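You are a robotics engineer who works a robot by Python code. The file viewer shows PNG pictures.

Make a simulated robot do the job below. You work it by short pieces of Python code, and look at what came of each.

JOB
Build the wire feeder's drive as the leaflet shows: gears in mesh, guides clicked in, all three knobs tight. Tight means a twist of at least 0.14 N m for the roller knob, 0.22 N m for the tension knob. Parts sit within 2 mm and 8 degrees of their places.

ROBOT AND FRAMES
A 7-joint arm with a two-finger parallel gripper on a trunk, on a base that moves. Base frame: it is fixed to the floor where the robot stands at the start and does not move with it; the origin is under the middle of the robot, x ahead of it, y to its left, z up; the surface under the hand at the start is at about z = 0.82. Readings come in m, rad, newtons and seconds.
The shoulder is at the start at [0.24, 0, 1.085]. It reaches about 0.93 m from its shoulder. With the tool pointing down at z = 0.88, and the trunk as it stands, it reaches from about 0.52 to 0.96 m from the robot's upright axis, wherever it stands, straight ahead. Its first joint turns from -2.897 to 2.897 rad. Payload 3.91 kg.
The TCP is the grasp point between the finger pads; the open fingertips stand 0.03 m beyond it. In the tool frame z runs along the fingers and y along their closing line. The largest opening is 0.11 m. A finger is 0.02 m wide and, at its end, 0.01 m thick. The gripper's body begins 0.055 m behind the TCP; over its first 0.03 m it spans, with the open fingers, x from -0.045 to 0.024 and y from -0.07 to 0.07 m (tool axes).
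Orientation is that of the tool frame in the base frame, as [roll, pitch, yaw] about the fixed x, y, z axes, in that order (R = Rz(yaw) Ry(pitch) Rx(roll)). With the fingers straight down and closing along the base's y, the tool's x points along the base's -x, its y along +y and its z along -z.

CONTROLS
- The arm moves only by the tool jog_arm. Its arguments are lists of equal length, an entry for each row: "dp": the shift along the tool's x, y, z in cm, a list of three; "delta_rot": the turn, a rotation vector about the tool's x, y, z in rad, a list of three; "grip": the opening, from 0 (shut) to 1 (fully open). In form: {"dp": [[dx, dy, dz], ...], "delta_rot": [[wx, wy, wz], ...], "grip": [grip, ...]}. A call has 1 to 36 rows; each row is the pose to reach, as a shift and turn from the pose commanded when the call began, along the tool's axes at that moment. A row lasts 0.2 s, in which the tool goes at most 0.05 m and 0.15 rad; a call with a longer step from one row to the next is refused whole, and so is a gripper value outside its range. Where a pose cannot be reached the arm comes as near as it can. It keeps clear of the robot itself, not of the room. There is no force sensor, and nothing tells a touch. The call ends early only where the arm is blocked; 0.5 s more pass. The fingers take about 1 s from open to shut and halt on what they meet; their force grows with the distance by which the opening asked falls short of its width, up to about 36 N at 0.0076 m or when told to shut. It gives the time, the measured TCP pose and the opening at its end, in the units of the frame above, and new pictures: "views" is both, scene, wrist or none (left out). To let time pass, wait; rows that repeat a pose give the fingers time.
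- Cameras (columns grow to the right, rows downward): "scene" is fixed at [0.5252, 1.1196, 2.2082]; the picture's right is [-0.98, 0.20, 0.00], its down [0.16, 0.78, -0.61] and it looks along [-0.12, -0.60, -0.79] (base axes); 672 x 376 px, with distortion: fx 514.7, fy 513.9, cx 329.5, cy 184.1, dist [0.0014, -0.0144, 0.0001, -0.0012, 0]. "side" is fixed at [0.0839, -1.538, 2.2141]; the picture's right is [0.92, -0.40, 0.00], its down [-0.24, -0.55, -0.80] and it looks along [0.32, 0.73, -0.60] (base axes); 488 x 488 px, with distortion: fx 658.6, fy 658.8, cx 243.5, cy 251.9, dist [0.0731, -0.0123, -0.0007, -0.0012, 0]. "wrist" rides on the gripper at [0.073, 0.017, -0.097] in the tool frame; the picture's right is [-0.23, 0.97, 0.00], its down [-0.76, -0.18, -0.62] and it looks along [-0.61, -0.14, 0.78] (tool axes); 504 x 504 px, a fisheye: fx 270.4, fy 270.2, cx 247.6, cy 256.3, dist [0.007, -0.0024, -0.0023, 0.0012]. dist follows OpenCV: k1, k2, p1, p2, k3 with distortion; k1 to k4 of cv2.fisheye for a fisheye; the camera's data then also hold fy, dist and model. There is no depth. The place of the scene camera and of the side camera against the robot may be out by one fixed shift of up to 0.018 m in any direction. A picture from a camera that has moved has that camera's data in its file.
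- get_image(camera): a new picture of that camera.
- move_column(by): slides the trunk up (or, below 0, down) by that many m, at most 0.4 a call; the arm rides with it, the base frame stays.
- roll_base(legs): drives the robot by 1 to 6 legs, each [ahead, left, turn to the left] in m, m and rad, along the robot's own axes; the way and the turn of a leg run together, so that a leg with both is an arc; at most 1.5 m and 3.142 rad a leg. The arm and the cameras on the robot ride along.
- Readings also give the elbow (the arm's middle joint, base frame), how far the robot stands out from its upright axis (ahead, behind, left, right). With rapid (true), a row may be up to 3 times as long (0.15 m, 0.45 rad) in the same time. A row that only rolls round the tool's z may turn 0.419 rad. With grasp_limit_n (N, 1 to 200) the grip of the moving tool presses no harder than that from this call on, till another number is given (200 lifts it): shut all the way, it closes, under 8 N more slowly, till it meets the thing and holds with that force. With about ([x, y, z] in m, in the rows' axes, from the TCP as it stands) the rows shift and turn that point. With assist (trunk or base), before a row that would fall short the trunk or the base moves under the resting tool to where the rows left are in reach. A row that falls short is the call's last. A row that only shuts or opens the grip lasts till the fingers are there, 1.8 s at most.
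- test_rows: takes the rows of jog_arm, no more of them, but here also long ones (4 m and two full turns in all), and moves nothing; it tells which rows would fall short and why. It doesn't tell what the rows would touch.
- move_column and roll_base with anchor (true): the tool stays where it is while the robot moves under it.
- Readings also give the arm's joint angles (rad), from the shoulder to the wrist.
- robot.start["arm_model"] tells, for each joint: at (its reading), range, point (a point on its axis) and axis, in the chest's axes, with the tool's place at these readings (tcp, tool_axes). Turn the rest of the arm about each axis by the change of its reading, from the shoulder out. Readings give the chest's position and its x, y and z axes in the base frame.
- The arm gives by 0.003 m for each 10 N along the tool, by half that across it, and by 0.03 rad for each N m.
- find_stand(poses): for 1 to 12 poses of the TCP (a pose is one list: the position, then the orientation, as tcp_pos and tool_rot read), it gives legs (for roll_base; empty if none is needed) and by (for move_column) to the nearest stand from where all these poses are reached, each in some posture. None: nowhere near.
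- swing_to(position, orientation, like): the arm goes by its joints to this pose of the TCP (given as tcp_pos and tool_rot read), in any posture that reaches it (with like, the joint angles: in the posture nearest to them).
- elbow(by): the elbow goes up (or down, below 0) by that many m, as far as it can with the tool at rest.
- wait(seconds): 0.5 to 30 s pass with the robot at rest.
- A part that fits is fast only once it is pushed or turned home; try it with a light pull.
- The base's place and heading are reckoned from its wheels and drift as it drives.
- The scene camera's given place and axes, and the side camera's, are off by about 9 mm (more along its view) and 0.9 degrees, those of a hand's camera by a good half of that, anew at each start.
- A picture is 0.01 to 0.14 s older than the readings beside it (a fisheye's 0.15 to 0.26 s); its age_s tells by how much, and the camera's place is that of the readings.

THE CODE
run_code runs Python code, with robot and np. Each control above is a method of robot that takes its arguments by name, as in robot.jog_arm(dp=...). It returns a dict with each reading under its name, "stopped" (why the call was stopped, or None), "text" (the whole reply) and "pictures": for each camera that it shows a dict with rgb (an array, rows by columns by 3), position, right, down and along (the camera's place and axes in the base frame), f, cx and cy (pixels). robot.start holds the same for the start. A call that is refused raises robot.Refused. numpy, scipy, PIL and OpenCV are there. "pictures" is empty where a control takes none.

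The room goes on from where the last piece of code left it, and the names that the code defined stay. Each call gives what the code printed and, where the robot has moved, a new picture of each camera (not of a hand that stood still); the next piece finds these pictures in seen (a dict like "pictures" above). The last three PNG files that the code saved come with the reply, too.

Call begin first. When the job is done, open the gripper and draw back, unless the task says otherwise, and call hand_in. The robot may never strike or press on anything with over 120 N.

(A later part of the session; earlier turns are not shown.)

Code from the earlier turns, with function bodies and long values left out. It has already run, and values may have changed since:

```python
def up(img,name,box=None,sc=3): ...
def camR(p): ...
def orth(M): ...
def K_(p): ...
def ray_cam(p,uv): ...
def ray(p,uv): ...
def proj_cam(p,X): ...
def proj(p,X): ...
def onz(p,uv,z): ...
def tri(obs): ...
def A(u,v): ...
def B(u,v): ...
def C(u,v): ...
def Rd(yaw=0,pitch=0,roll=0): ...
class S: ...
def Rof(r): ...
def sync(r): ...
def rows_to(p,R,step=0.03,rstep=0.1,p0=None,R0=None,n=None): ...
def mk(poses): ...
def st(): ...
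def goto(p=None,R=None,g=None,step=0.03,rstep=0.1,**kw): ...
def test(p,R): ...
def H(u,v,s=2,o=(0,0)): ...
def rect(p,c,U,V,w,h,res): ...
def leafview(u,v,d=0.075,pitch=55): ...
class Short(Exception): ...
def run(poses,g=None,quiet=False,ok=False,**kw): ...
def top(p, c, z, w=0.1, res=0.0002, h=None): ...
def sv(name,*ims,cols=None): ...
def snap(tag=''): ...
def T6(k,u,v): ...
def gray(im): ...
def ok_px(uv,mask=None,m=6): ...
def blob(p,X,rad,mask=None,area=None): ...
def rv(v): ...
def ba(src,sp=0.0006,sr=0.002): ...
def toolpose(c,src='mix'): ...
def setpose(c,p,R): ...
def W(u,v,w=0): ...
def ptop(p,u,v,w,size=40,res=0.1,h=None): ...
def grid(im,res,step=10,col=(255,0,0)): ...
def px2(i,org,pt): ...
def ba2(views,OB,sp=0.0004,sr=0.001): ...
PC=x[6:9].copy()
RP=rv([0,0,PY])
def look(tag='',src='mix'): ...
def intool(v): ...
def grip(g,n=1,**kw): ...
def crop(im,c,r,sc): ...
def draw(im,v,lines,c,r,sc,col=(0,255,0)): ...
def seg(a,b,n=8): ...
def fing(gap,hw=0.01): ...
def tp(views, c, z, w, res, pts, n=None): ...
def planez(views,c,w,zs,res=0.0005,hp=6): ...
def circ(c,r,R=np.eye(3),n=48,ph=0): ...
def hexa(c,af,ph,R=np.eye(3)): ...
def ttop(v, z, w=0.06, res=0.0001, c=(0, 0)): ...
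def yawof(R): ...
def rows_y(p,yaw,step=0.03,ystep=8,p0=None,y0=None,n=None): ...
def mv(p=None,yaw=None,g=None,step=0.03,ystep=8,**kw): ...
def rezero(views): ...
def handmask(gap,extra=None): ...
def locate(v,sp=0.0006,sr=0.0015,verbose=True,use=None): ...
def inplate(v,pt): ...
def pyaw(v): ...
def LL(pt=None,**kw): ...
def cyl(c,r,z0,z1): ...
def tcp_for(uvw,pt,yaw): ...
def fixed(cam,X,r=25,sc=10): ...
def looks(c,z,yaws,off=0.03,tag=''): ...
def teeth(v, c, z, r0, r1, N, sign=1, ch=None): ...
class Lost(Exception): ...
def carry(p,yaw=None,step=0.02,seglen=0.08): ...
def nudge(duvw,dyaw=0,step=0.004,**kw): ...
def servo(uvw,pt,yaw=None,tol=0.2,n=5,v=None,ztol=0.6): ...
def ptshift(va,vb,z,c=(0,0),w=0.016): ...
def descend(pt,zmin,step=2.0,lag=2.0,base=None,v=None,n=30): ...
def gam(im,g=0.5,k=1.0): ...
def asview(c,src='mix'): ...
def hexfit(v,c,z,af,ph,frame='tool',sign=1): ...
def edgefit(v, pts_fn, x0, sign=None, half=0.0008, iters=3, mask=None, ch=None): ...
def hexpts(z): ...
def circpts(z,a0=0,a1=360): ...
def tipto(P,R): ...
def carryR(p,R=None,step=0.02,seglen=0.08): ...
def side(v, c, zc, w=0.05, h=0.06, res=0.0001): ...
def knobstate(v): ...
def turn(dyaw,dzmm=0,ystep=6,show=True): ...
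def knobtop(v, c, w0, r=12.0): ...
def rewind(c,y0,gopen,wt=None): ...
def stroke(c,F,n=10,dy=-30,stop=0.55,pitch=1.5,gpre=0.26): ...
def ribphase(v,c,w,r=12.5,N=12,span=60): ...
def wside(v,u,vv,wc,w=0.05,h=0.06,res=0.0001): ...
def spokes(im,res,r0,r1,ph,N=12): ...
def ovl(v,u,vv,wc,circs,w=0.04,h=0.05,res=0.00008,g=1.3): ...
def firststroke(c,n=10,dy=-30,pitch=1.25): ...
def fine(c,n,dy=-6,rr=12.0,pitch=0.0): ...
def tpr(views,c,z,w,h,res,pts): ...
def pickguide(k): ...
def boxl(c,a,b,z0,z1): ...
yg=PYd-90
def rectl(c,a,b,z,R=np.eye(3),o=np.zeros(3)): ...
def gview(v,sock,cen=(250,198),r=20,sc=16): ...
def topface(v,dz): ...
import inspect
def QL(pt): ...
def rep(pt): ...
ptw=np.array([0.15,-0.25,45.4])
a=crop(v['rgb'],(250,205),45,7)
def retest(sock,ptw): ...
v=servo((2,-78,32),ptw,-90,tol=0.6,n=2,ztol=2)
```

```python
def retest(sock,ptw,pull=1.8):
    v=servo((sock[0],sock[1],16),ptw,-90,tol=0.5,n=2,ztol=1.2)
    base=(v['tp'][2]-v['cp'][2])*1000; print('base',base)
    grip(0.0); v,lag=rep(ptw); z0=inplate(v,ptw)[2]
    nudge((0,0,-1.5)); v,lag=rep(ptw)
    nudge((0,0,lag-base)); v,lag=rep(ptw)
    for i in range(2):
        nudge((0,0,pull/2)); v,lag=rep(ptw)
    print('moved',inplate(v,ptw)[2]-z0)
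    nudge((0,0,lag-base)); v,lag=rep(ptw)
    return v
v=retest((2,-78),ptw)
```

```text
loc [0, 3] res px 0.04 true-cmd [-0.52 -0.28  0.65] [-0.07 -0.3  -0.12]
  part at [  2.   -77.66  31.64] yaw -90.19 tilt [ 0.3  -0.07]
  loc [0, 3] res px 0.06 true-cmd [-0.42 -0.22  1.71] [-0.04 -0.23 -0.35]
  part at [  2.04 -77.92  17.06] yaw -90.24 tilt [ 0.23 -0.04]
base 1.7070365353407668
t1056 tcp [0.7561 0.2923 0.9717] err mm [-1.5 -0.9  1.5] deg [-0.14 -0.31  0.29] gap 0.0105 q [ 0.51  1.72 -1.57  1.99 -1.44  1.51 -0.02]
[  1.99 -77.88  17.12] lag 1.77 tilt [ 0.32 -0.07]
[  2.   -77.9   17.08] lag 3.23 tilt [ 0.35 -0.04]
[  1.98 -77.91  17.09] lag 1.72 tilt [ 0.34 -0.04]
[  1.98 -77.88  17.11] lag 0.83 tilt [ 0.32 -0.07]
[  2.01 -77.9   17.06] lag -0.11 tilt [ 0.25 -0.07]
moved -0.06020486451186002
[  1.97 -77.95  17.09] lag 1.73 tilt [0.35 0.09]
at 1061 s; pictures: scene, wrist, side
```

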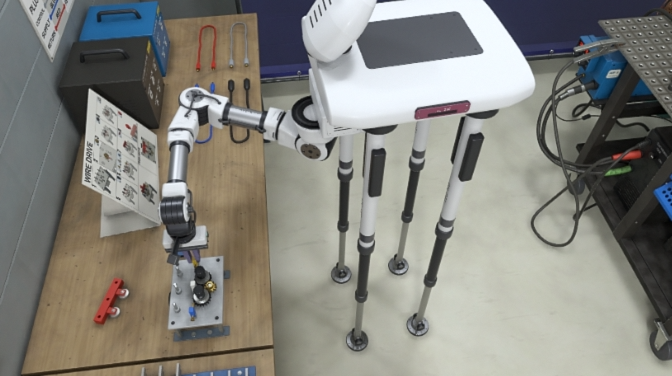

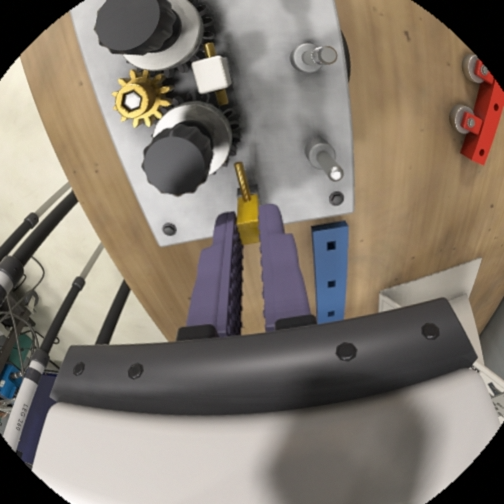

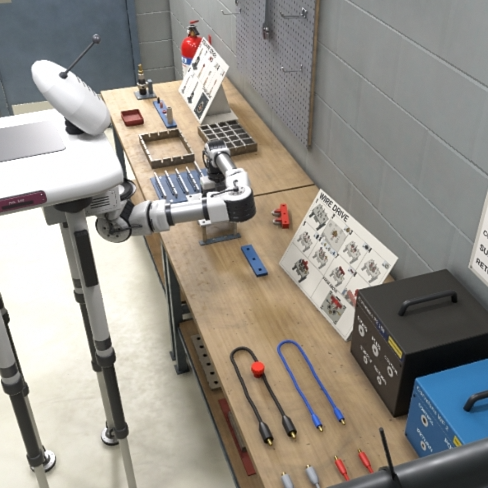

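```python
nudge((0,0,1.8)); v,lag=rep(ptw)
nudge((0,0,0.65)); v,lag=rep(ptw)
z1=inplate(v,ptw)[2]
nudge((0,0,-2.1)); v,lag=rep(ptw)
if z1<17.4:
    grip(0.19,quiet=True); v,lag=rep(ptw)
    nudge((0,0,20),step=0.006); v,lag=rep(ptw); nudge((0,0,45),step=0.015)
```

```text
[  1.99 -78.16  17.96] lag 0.81 tilt [ 0.24 -0.  ]
[  2.06 -78.1   18.9 ] lag 1.10 tilt [ 0.23 -0.09]
[  1.97 -78.06  17.06] lag 1.35 tilt [ 0.32 -0.05]
at 1064 s; pictures: scene, wrist, side
```

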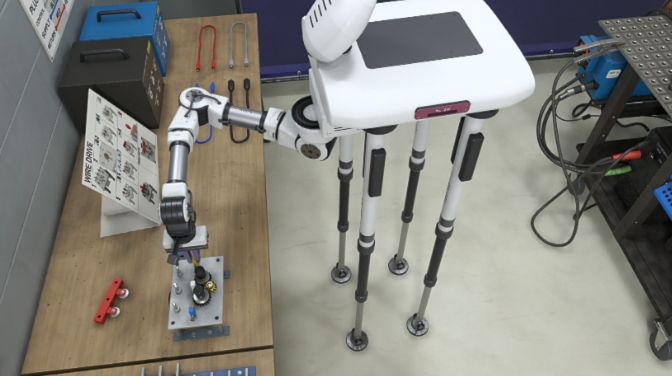

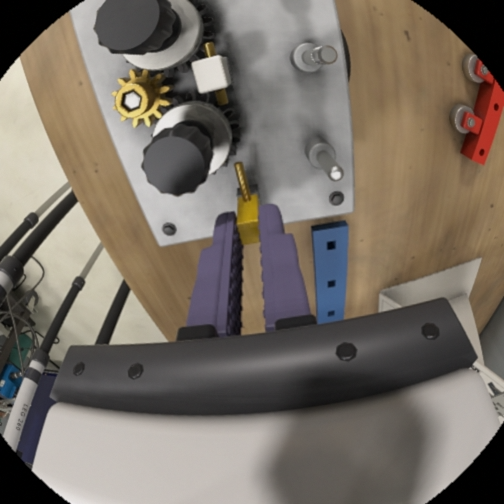

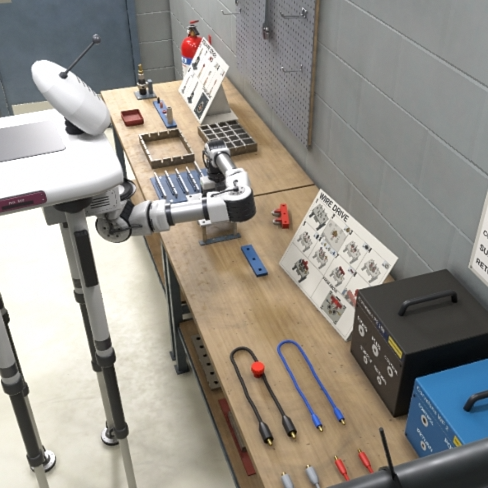

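```python
for d in [3,3,3,3]:
    nudge((0,0,d)); v,lag=rep(ptw)
robot.wait(seconds=1.0)
v=servo((2.0,-78.0,27.3),ptw,-90,tol=0.4,n=3,ztol=1.5,v=v)
for i in range(16):
    nudge((0,0,-1.0)); v,lag=rep(ptw)
    if lag>4.0: break
```

```text
[  2.01 -78.05  20.03] lag 1.32 tilt [ 0.31 -0.02]
[  2.03 -78.03  23.68] lag 1.97 tilt [ 0.32 -0.07]
[  3.19 -78.12  26.56] lag 1.85 tilt [ 0.29 -0.06]
[  2.13 -78.05  29.42] lag 1.71 tilt [ 0.22 -0.11]
  loc [0, 3] res px 0.06 true-cmd [-0.2  -0.35  1.35] [-0.12 -0.25 -0.06]
  part at [  2.17 -78.04  26.94] yaw -90.20 tilt [ 0.25 -0.12]
[  2.23 -78.05  26.  ] lag 1.41 tilt [ 0.23 -0.09]
[  2.18 -78.05  25.07] lag 1.48 tilt [ 0.29 -0.07]
[  2.18 -77.99  23.86] lag 1.28 tilt [ 0.22 -0.06]
[  2.13 -78.05  22.66] lag 1.07 tilt [ 0.26 -0.12]
[  2.05 -78.    21.7 ] lag 1.11 tilt [ 0.28 -0.09]
[  2.04 -78.12  20.42] lag 0.83 tilt [ 0.25 -0.09]
[  2.08 -78.13  20.43] lag 1.84 tilt [ 0.25 -0.09]
[  2.13 -78.03  19.09] lag 1.50 tilt [ 0.25 -0.13]
[  1.9  -78.21  18.32] lag 1.73 tilt [0.31 0.23]
[  1.97 -78.18  17.21] lag 1.63 tilt [0.24 0.04]
[  2.   -77.94  17.1 ] lag 2.51 tilt [0.21 0.02]
[  2.03 -77.95  17.09] lag 3.50 tilt [0.22 0.02]
[  2.02 -77.93  17.12] lag 4.53 tilt [0.22 0.04]
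at 1083 s; pictures: scene, wrist, side
```

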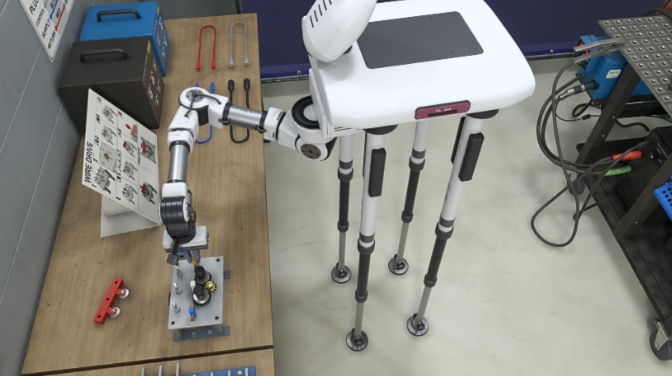

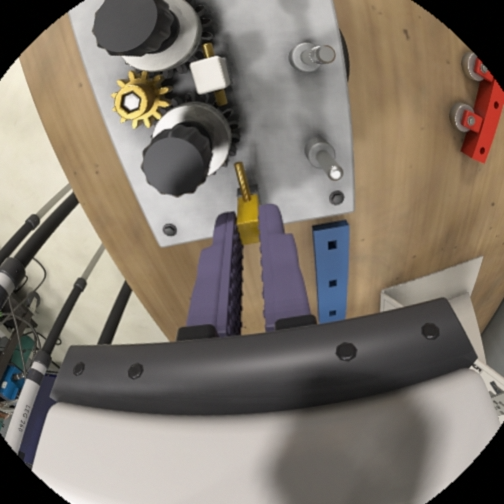

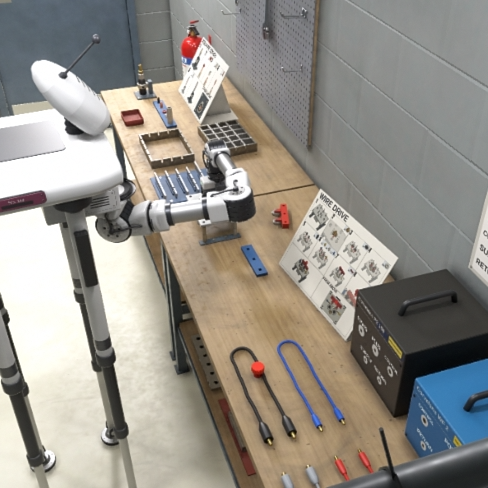

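```python
nudge((0,0,-3)); v,lag=rep(ptw)
nudge((0,0,lag-2.5),step=0.002); v,lag=rep(ptw)
for i in range(5):
    nudge((0,0,0.42)); v,lag=rep(ptw)
nudge((0,0,lag-2.0)); v,lag=rep(ptw)
```

```text
[  2.03 -77.98  17.08] lag 7.49 tilt [0.32 0.11]
[  2.05 -77.95  17.08] lag 2.50 tilt [0.2  0.13]
[  2.04 -77.95  17.05] lag 2.05 tilt [0.2  0.13]
[  2.03 -77.95  17.06] lag 1.64 tilt [0.19 0.13]
[  2.04 -77.96  17.11] lag 1.27 tilt [0.23 0.13]
[  2.04 -77.94  17.12] lag 0.86 tilt [0.24 0.13]
[  2.05 -77.95  17.06] lag 0.38 tilt [0.16 0.13]
[  2.05 -77.88  17.1 ] lag 2.05 tilt [0.12 0.01]
at 1090 s; pictures: scene, wrist, side
```

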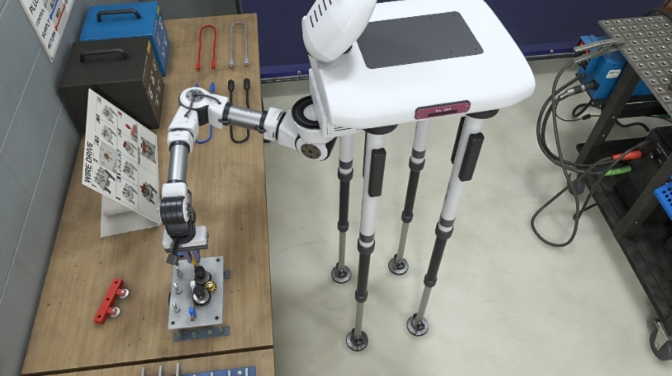

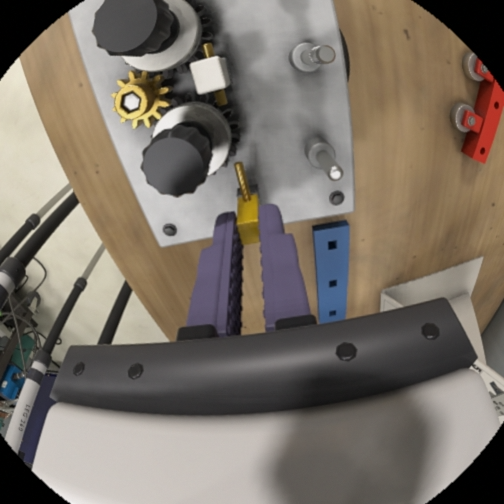

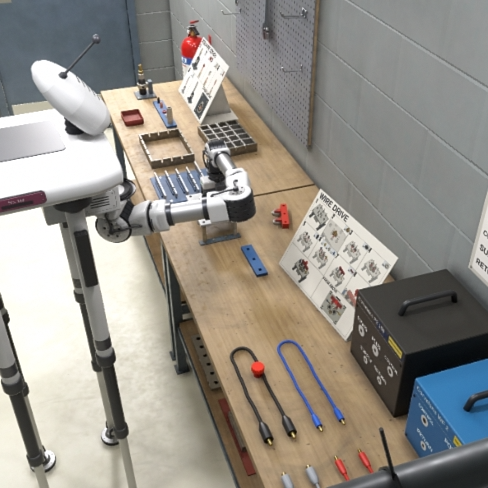

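```python
grip(0.19,quiet=True); v,lag=rep(ptw)
nudge((0,0,20),step=0.006); nudge((0,0,45),step=0.015)
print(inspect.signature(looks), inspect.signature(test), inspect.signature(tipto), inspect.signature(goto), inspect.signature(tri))
print(S.p, S.r['chest_pos'] if 'chest_pos' in S.r else S.r.keys())
for z in [0.95,0.90,0.86]:
    print(z, test(np.array([1.027,0.310,z]),Rd(-112)))
```

```text
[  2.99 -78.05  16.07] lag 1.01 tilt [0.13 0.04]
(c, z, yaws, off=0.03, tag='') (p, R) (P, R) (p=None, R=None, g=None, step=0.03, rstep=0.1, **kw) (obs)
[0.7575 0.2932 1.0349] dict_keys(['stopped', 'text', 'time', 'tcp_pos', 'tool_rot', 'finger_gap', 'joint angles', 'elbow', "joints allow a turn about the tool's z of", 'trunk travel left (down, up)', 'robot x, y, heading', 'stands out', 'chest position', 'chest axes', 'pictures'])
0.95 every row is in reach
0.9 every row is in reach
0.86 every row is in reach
at 1094 s; pictures: scene, wrist, side
```

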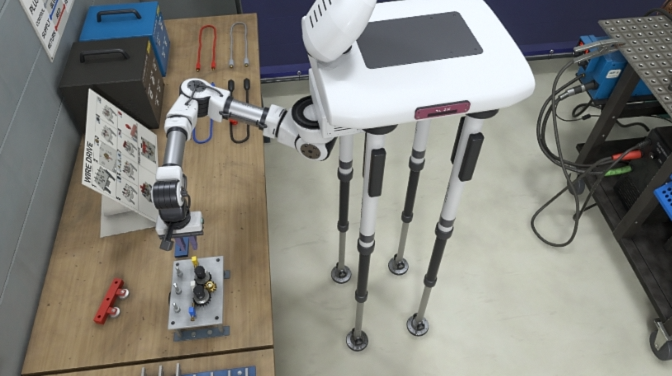

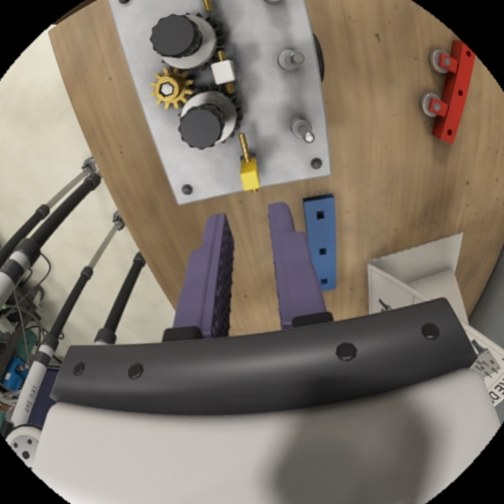

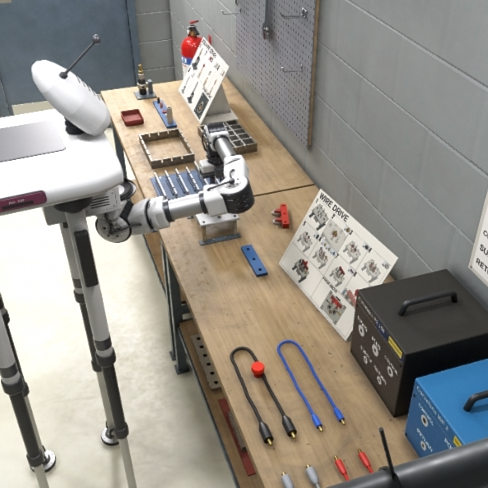

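```python
mv([0.80,0.30,1.045],-100,g=0.45,quiet=True)
mv([0.96,0.305,1.03],-112,quiet=True)
mv([1.027,0.310,0.96],-112)
va=look()
print(va['tp'],va['cp'])
sv('a.png',grid(top(va,(1.027,0.310),0.8425,0.18,0.0002),0.0002))
```

```text
t1098 tcp [1.0279 0.3086 0.9629] err mm [ 0.9 -1.4  2.9] deg [-0.23  0.19  0.24] gap 0.0497 q [-0.01  1.64 -1.66  0.64 -1.45  1.58 -0.55]
[1.0278 0.3086 0.9616] [1.027 0.31  0.96 ]
at 1098 s; pictures: scene, wrist, side, a.png
```

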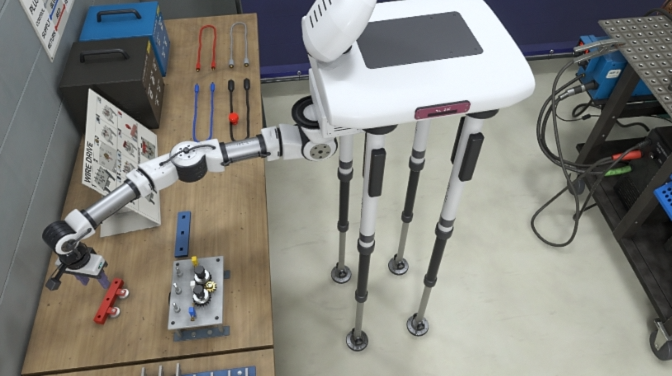

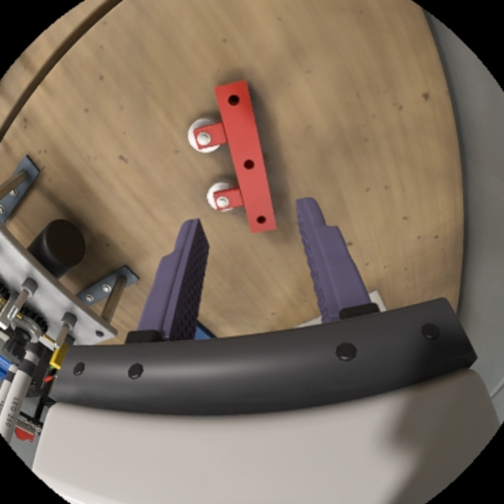

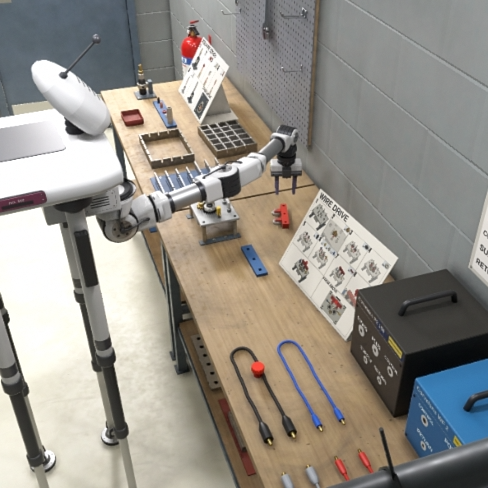

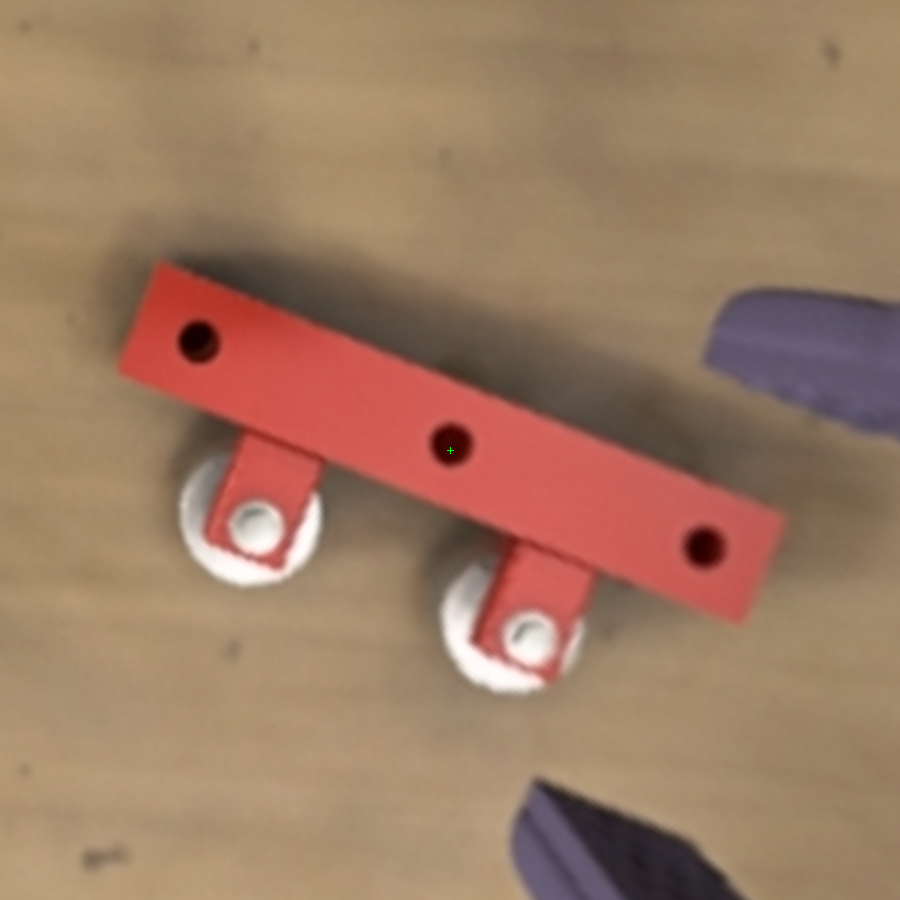

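```python
from scipy import ndimage as ndi
def holec(v,P,r=0.0043):
    # centre of a dark hole in the red bar near the base point P, on the plane z=P[2]
    P=np.array(P,float); res=0.00005; w=0.018
    for it in range(3):
        im=top(v,P[:2],P[2],w,res).astype(float); n=im.shape[0]
        R=im[...,0]; yy,xx=np.mgrid[:n,:n]; rr=np.hypot(yy-(n-1)/2,xx-(n-1)/2)*res
        hi=np.median(R[(rr>r+0.0018)&(rr<r+0.003)]); lo=np.percentile(R[rr<r],60)
        m=(R<(hi+lo)/2)&(rr<r+0.0025)
        lab,k=ndi.label(m); 
        if k==0: return None,0
        j=np.argmax(ndi.sum(m,lab,range(1,k+1)))+1; m=ndi.binary_fill_holes(lab==j)
        cy,cx=ndi.center_of_mass(m)
        P=P+np.array([-(cy-(n-1)/2)*res,-(cx-(n-1)/2)*res,0])
    return P,2*np.sqrt(m.sum()/np.pi)*res
def barfit(v,Hs,z):
    out=[holec(v,[h[0],h[1],z]) for h in Hs]
    P=np.array([o[0] for o in out]); d=P[2]-P[0]
    print(P.round(4),'dia',[round(o[1]*1000,2) for o in out],'len %.2f'%(np.linalg.norm(d)*1000),'ang %.2f'%np.degrees(np.arctan2(d[1],d[0])))
    return P
px=[(704,547),(451,444),(199,342)]
H0=np.array([[1.027-(y-449.5)*0.0002,0.310-(x-449.5)*0.0002,0.8425] for x,y in px])
Pa=barfit(va,H0,0.8405)
mv([1.0282,0.3095,0.90],-112.1)
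vb=look(); Pb=barfit(vb,Pa,0.8405)
print(vb['tp'],yawof(vb['tR']))
sv('a.png',grid(top(vb,(1.027,0.310),0.8405,0.18,0.0002),0.0002))
```

```text
[[1.007  0.2581 0.8405]
 [1.0277 0.3092 0.8405]
 [1.0485 0.3602 0.8405]] dia [np.float64(8.69), np.float64(8.66), np.float64(8.63)] len 110.17 ang 67.83
t1099 tcp [1.0275 0.3068 0.9019] err mm [-0.7 -2.7  1.9] deg [-0.12  0.01 -0.12] gap 0.0497 q [-0.01  1.56 -1.69  0.63 -1.48  1.49 -0.54]
[[1.0069 0.2588 0.8405]
 [1.0274 0.31   0.8405]
 [1.048  0.361  0.8405]] dia [np.float64(8.69), np.float64(8.5), np.float64(8.68)] len 110.15 ang 68.05
[1.0287 0.3074 0.9007] -112.1591651795827
at 1100 s; pictures: scene, wrist, side, a.png
```

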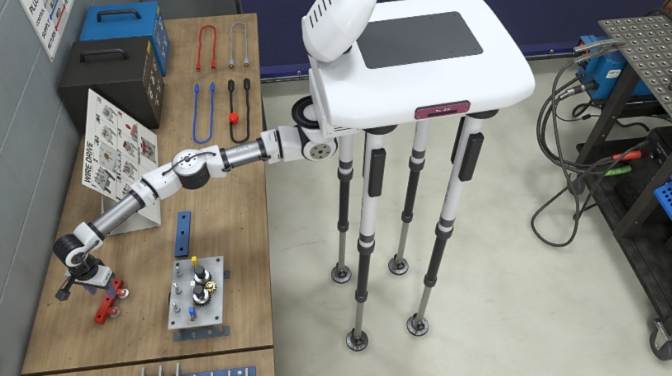

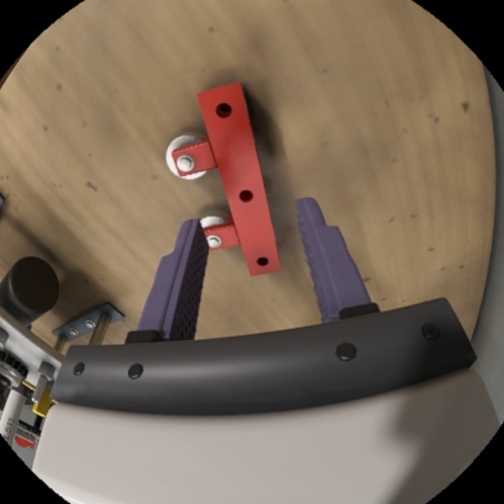

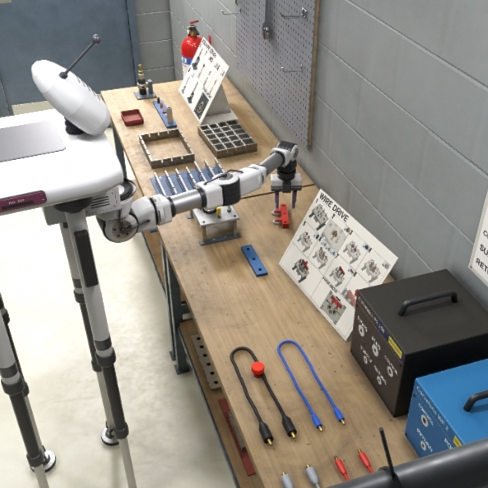

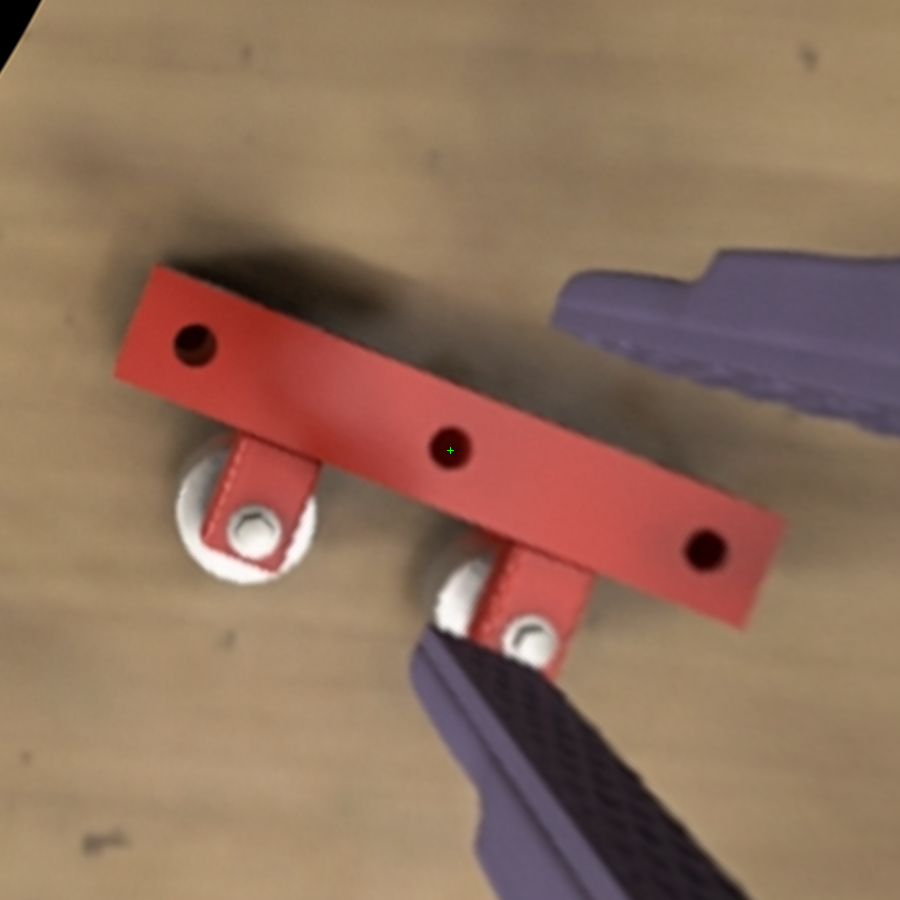

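```python
def toolof(v,P): return (np.array(P)-v['tp'])@v['tR']*1000
mv([1.027,0.312,0.876],-112.0,g=0.34,step=0.012)
v=look(); P=barfit(v,Pb,0.8407); print(toolof(v,P).round(2))
e=P[1]-v['tp']; mv(S.p+np.array([e[0],e[1],0.856-v['tp'][2]]),step=0.006)
v=look(); P=barfit(v,P,0.8407); print(toolof(v,P).round(2), v['tp'])
```

```text
t1101 tcp [1.0263 0.3109 0.8785] err mm [-0.7 -1.1  2.5] deg [-0.12  0.01 -0.22] gap 0.0376 q [-0.02  1.53 -1.7   0.62 -1.49  1.46 -0.54]
[[1.0073 0.2589 0.8407]
 [1.0277 0.3101 0.8407]
 [1.0483 0.361  0.8407]] dia [np.float64(8.52), np.float64(8.6), np.float64(8.65)] len 110.00 ang 68.13
[[-55.68   1.5   36.77]
 [ -0.59   1.13  36.67]
 [ 54.31   1.02  36.57]]
t1102 tcp [1.0278 0.3099 0.8572] err mm [-0.1 -1.   2.6] deg [-0.16 -0.09 -0.22] gap 0.0376 q [-0.04  1.5  -1.71  0.58 -1.5   1.44 -0.56]
[[1.0072 0.2582 0.8407]
 [1.0276 0.3095 0.8407]
 [1.0483 0.3604 0.8407]] dia [np.float64(8.59), np.float64(8.7), np.float64(8.69)] len 110.17 ang 68.12
[[-56.44   0.15  15.82]
 [ -1.26  -0.28  15.74]
 [ 53.72  -0.33  15.65]] [1.0283 0.3106 0.8564]
at 1103 s; pictures: scene, wrist, side
```

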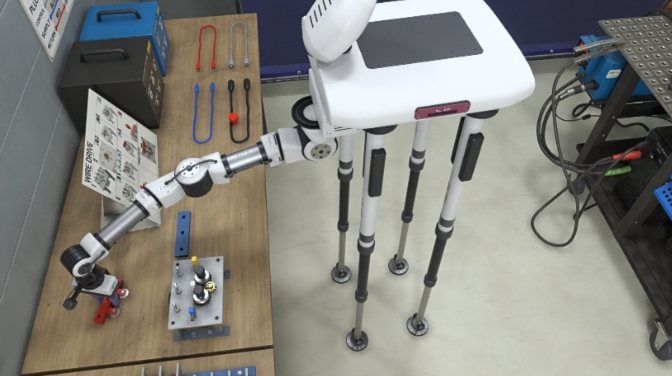

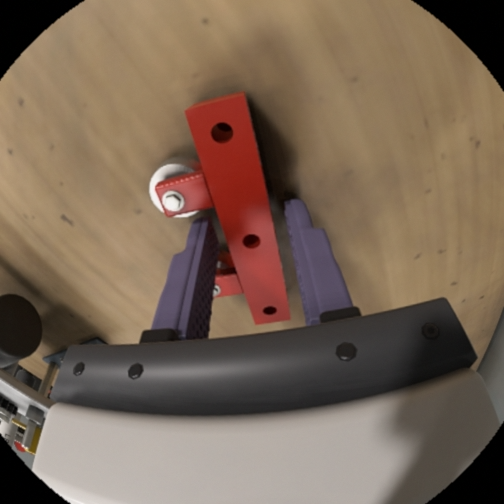

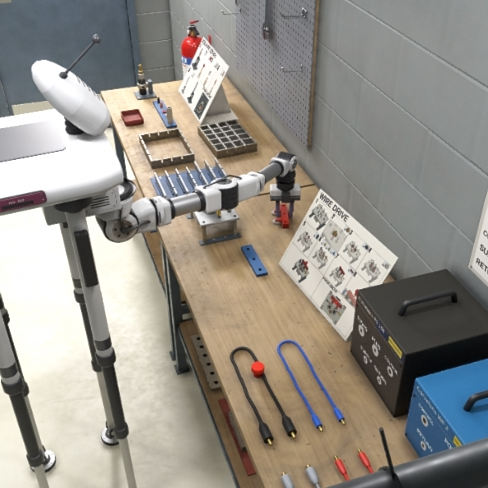

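```python
mv(S.p+np.array([-0.0004,-0.001,-0.0015]),step=0.004)
grip(0.0)
v=look(); P=barfit(v,P,0.8407); T0=toolof(v,P); print(T0.round(2), v['tp'])
def inhand(v,T):
    # hole centres in the tool frame (mm), depth from the known 110 mm spacing
    vt=intool(v); out=[]
    T=np.array(T,float).copy()
    for it in range(3):
        # virtual upright view: tool -> a frame with z up
        Q=np.diag([1,-1,-1.]); w=dict(vt)
        for k in ['position','right','down','along']: w[k]=Q@np.array(vt[k])
        o=[holec(w,Q@t/1000) for t in T]
        Tn=np.array([Q@x[0]*1000 for x in o])
        L=np.linalg.norm(Tn[2]-Tn[0]); c=np.array(vt['position'])*1000
        T=c+(Tn-c)*110/L
    return T,[round(float(x[1]*1000),2) for x in o]
print(v.keys())
T,d=inhand(v,T0); print(T.round(2),d)
mv(S.p+np.array([0,0,0.012]),step=0.003)
v=look(); T,d=inhand(v,T); print(T.round(2),d)
```

```text
t1103 tcp [1.0275 0.3087 0.8556] err mm [ 0.  -1.2  2.5] deg [-0.16 -0.09 -0.22] gap 0.0376 q [-0.04  1.5  -1.71  0.59 -1.5   1.44 -0.56]
t1104 tcp [1.0274 0.3084 0.8554] err mm [-0.1 -1.5  2.3] deg [-0.17  0.03  0.12] gap 0.0237 q [-0.04  1.5  -1.71  0.59 -1.5   1.44 -0.56]
[[1.007  0.2584 0.8407]
 [1.0251 0.3103 0.8407]
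 [1.0479 0.3599 0.8407]] dia [np.float64(8.49), np.float64(10.61), np.float64(8.7)] len 109.51 ang 68.08
[[-54.17  -0.19  13.89]
 [  0.78  -2.76  13.78]
 [ 55.35  -0.19  13.66]] [1.0274 0.3086 0.8545]
dict_keys(['position', 'right', 'down', 'along', 'f', 'cx', 'cy', 'fy', 'dist', 'model', 'age_s', 'rgb', 'tcp', 'R', 'tag', 'gap', 'id', 'cp', 'cR', 'q', 'chest', 'tp', 'tR', 'raw'])
[[-54.74  -0.22  14.36]
 [  0.21  -4.51  14.25]
 [ 55.26  -0.22  14.13]] [8.52, 10.59, 8.74]
t1106 tcp [1.028  0.3097 0.8682] err mm [ 0.5 -0.2  3.1] deg [-0.17  0.03  0.01] gap 0.0237 q [-0.03  1.52 -1.71  0.61 -1.49  1.45 -0.55]
[[-54.8   -0.23  14.41]
 [ -1.7  -13.63  14.3 ]
 [ 55.2   -0.26  14.18]] [8.53, 10.87, 8.76]
at 1106 s; pictures: scene, wrist, side
```

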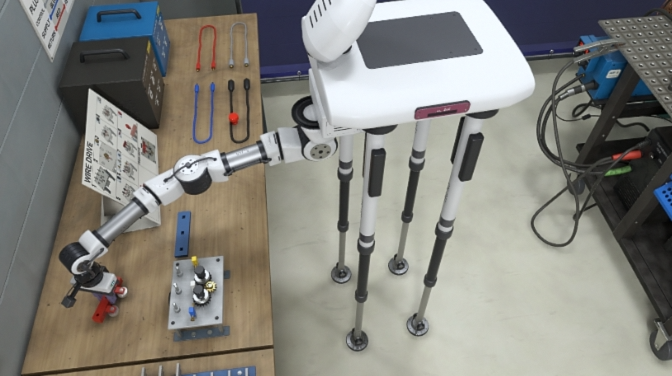

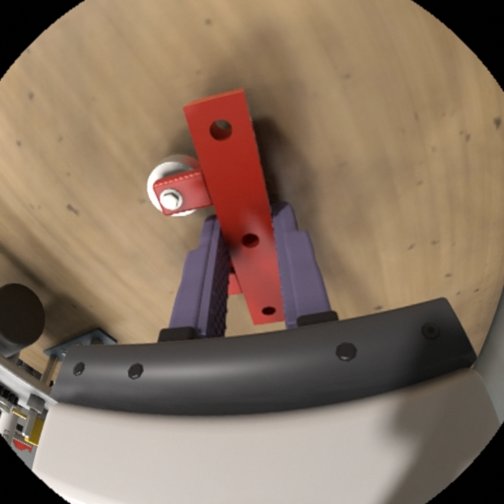

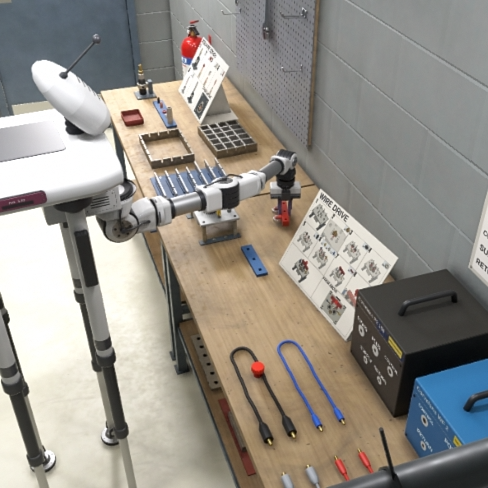

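```python
T[1]=(T[0]+T[2])/2; Tb=T.copy()
pt=np.array([0.2,-0.25,34.8])
mv(S.p+np.array([0,0,0.05]),step=0.012,quiet=True)
p=tcp_for((48,0,85),pt,yg); print(p)
carry([0.99,0.32,p[2]],-110,step=0.015)
carry(p,yg,step=0.015)
S.use=[0,1,2,3]; S.held=[]
v=LL(pt)
T,d=inhand(v,Tb); print(T.round(2),d)
```

```text
[0.8094 0.3669 1.0293]
t1111 tcp [0.9904 0.3184 1.032 ] err mm [ 0.4 -1.6  2.7] deg [-0.12  0.01  0.19] gap 0.0237 q [ 0.09  1.75 -1.61  0.9  -1.4   1.65 -0.42]
t1115 tcp [0.8098 0.3673 1.0308] err mm [0.4 0.4 1.5] deg [-0.32  0.29  0.01] gap 0.0237 q [ 0.27  1.77 -1.52  1.65 -1.36  1.61 -0.11]
  loc [1, 2] res px 0.07 true-cmd [-0.7   0.13  1.05] [-0.31  0.02 -0.02]
  part at [47.29 -0.12 86.05] yaw -90.02 tilt [-0.02 -0.31]
[[-55.99  -0.55  15.44]
 [ -0.17  -0.69  15.33]
 [ 54.01  -1.02  15.21]] [8.78, 8.82, 7.62]
at 1115 s; pictures: scene, wrist, side
```

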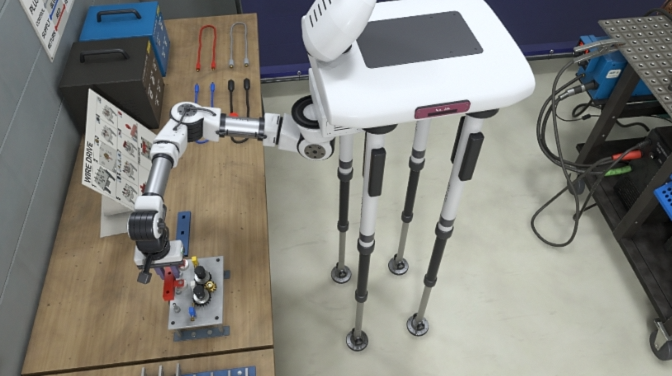

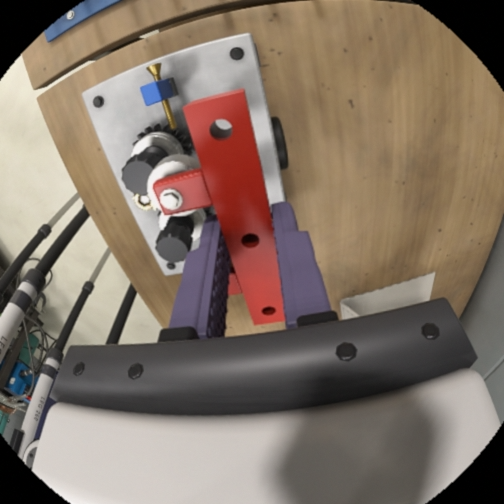

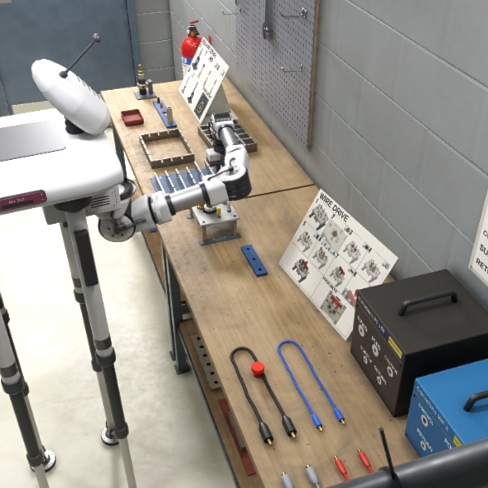

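```python
e=np.array([48,0,60])-inplate(v,pt); nudge(e,step=0.008); v=LL(pt)
v=servo((48,0,51),pt,-90,tol=0.35,n=4,ztol=1.2,v=v)
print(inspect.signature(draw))
def circ(c,r,z,R=np.eye(3),O=np.zeros(3)):
    a=np.linspace(0,2*np.pi,40); return O+(np.c_[c[0]+r*np.cos(a),c[1]+r*np.sin(a),np.full(40,z)]/1000)@R.T
def bview(v,cen=(221,129),r=20,sc=16):
    im=gam(crop(v['rgb'],cen,r,sc),0.8,1.0).copy(); im0=im.copy()
    draw(im,v,[circ((48,55),4,38,RP,PC),circ((48,55),8,12,RP,PC)],cen,r,sc,(0,255,0))
    draw(im,intool(v),[circ((55.2,-0.26),4.3,14.2),circ((55.2,-0.26),4.3,34.7)],cen,r,sc,(0,0,255))
    return im0,im
sv('a.png',*bview(v))
```

```text
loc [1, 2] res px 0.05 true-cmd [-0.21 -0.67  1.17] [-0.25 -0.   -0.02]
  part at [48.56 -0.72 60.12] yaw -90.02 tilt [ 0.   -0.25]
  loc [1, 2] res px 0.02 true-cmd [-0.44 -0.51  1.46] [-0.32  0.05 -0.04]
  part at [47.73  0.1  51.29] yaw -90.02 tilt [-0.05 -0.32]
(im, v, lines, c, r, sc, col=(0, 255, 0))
at 1119 s; pictures: scene, wrist, side, a.png
```

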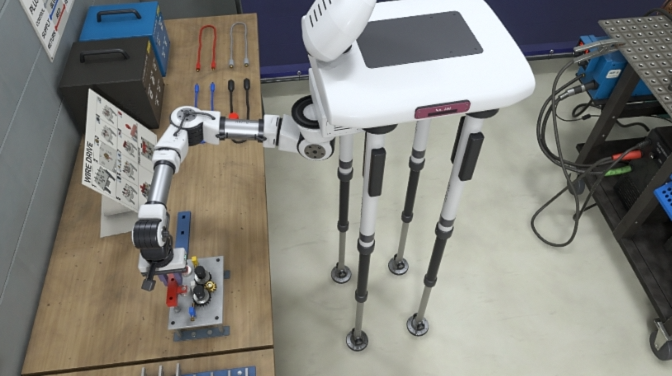

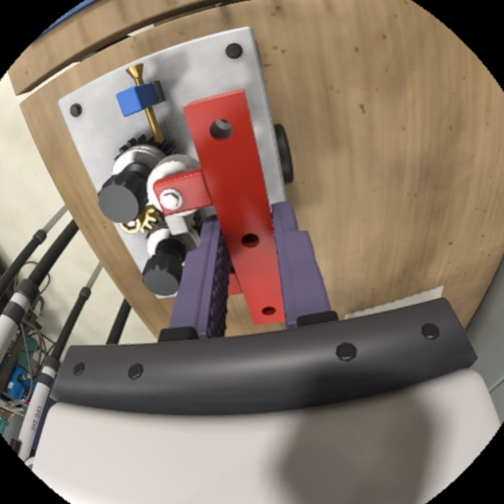

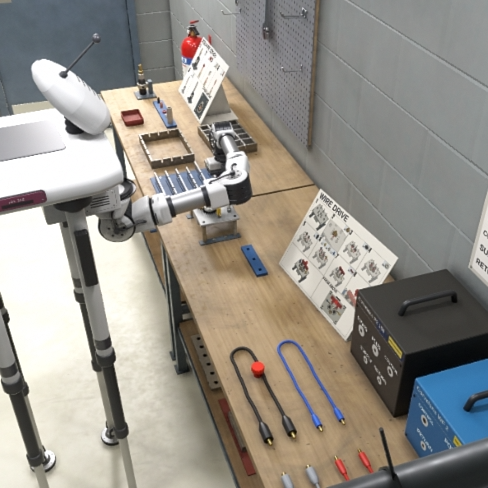

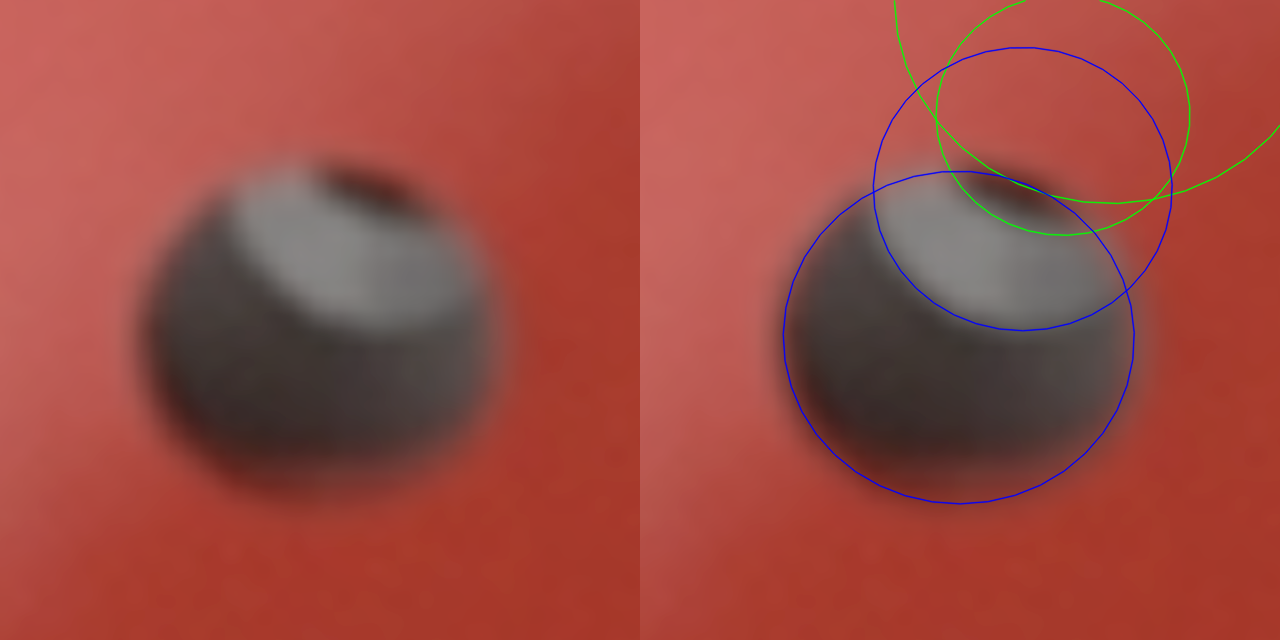

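```python
nudge((0.2,0,0))
for i in range(12):
    nudge((0,0,-1.2)); v,lag=rep(pt)
    if lag>3.3 or inplate(v,pt)[2]<40.5: break
print(pyaw(v))
sv('a.png',*bview(v))
```

```text
[47.99  1.17 50.06] lag 1.43 tilt [-0.02 -0.31]
[48.07  0.21 48.96] lag 1.53 tilt [ 0.01 -0.28]
[48.23  0.34 47.71] lag 1.48 tilt [-0.02 -0.3 ]
[48.59  0.43 45.92] lag 0.89 tilt [-0.05 -0.26]
[48.64  0.55 44.81] lag 0.98 tilt [-0.02 -0.29]
[47.78  0.75 43.64] lag 1.01 tilt [ 0.01 -0.29]
[47.99  0.84 42.39] lag 0.96 tilt [-0.01 -0.31]
[48.15  0.78 41.07] lag 0.84 tilt [-0.03 -0.28]
[48.36  0.81 39.84] lag 0.81 tilt [-0.04 -0.29]
-89.97845340945643
at 1128 s; pictures: scene, wrist, side, a.png
```

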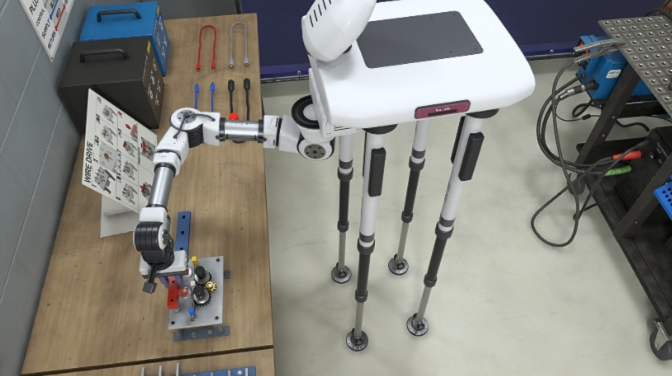

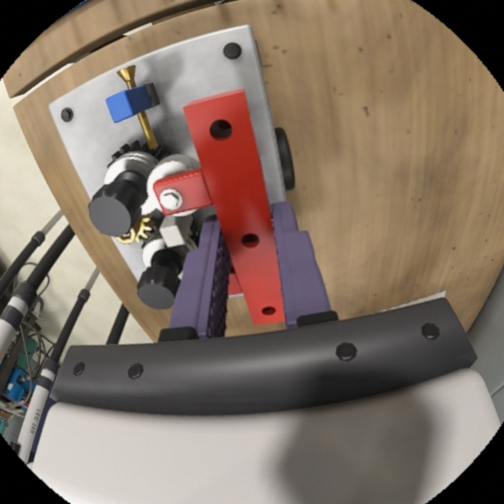

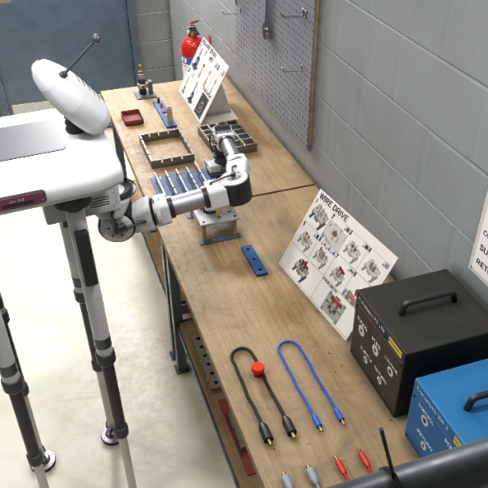

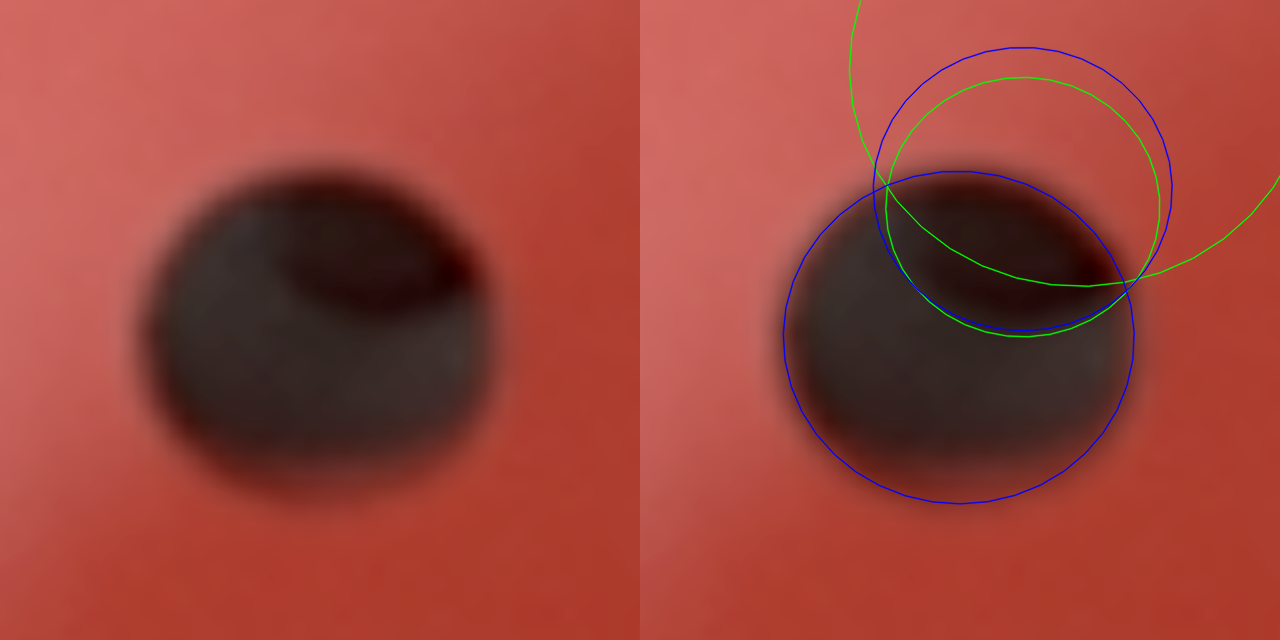

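```python
nudge((-0.3,-0.6,0))
for i in range(20):
    nudge((0,0,-1.2 if inplate(v,pt)[2]>33 else -2.0)); v,lag=rep(pt)
    if lag>3.3: break
print(pyaw(v))
sv('a.png',*bview(v))
```

```text
[47.47  0.04 38.45] lag 0.62 tilt [-0.02 -0.29]
[47.69 -0.39 37.76] lag 1.13 tilt [-0.03 -0.28]
[48.04 -0.22 36.41] lag 0.98 tilt [-0.05 -0.31]
[48.11 -0.16 35.09] lag 0.86 tilt [-0.   -0.27]
[47.5   0.01 33.69] lag 0.66 tilt [-0.04 -0.26]
[47.49  0.12 32.66] lag 0.83 tilt [ 0.03 -0.28]
[47.59 -0.43 30.59] lag 0.76 tilt [ 0.02 -0.22]
[47.81 -0.43 28.92] lag 1.09 tilt [-0.   -0.12]
[47.77 -0.46 27.21] lag 1.37 tilt [ 0.04 -0.15]
[47.79 -0.46 25.39] lag 1.56 tilt [ 0.08 -0.2 ]
[47.84 -0.47 23.57] lag 1.74 tilt [ 0.03 -0.23]
[47.8  -0.47 20.68] lag 0.85 tilt [ 0.01 -0.21]
[48.07 -0.49 18.37] lag 0.54 tilt [-0.06 -0.3 ]
[48.2  -0.43 16.55] lag 0.72 tilt [-0.06 -0.31]
[47.58 -0.17 13.93] lag 0.10 tilt [-0.09 -0.27]
[47.68  0.   13.75] lag 1.92 tilt [-0.06 -0.17]
[47.69  0.01 13.76] lag 3.93 tilt [-0.06 -0.17]
-90.02921132564627
at 1146 s; pictures: scene, wrist, side, a.png
```

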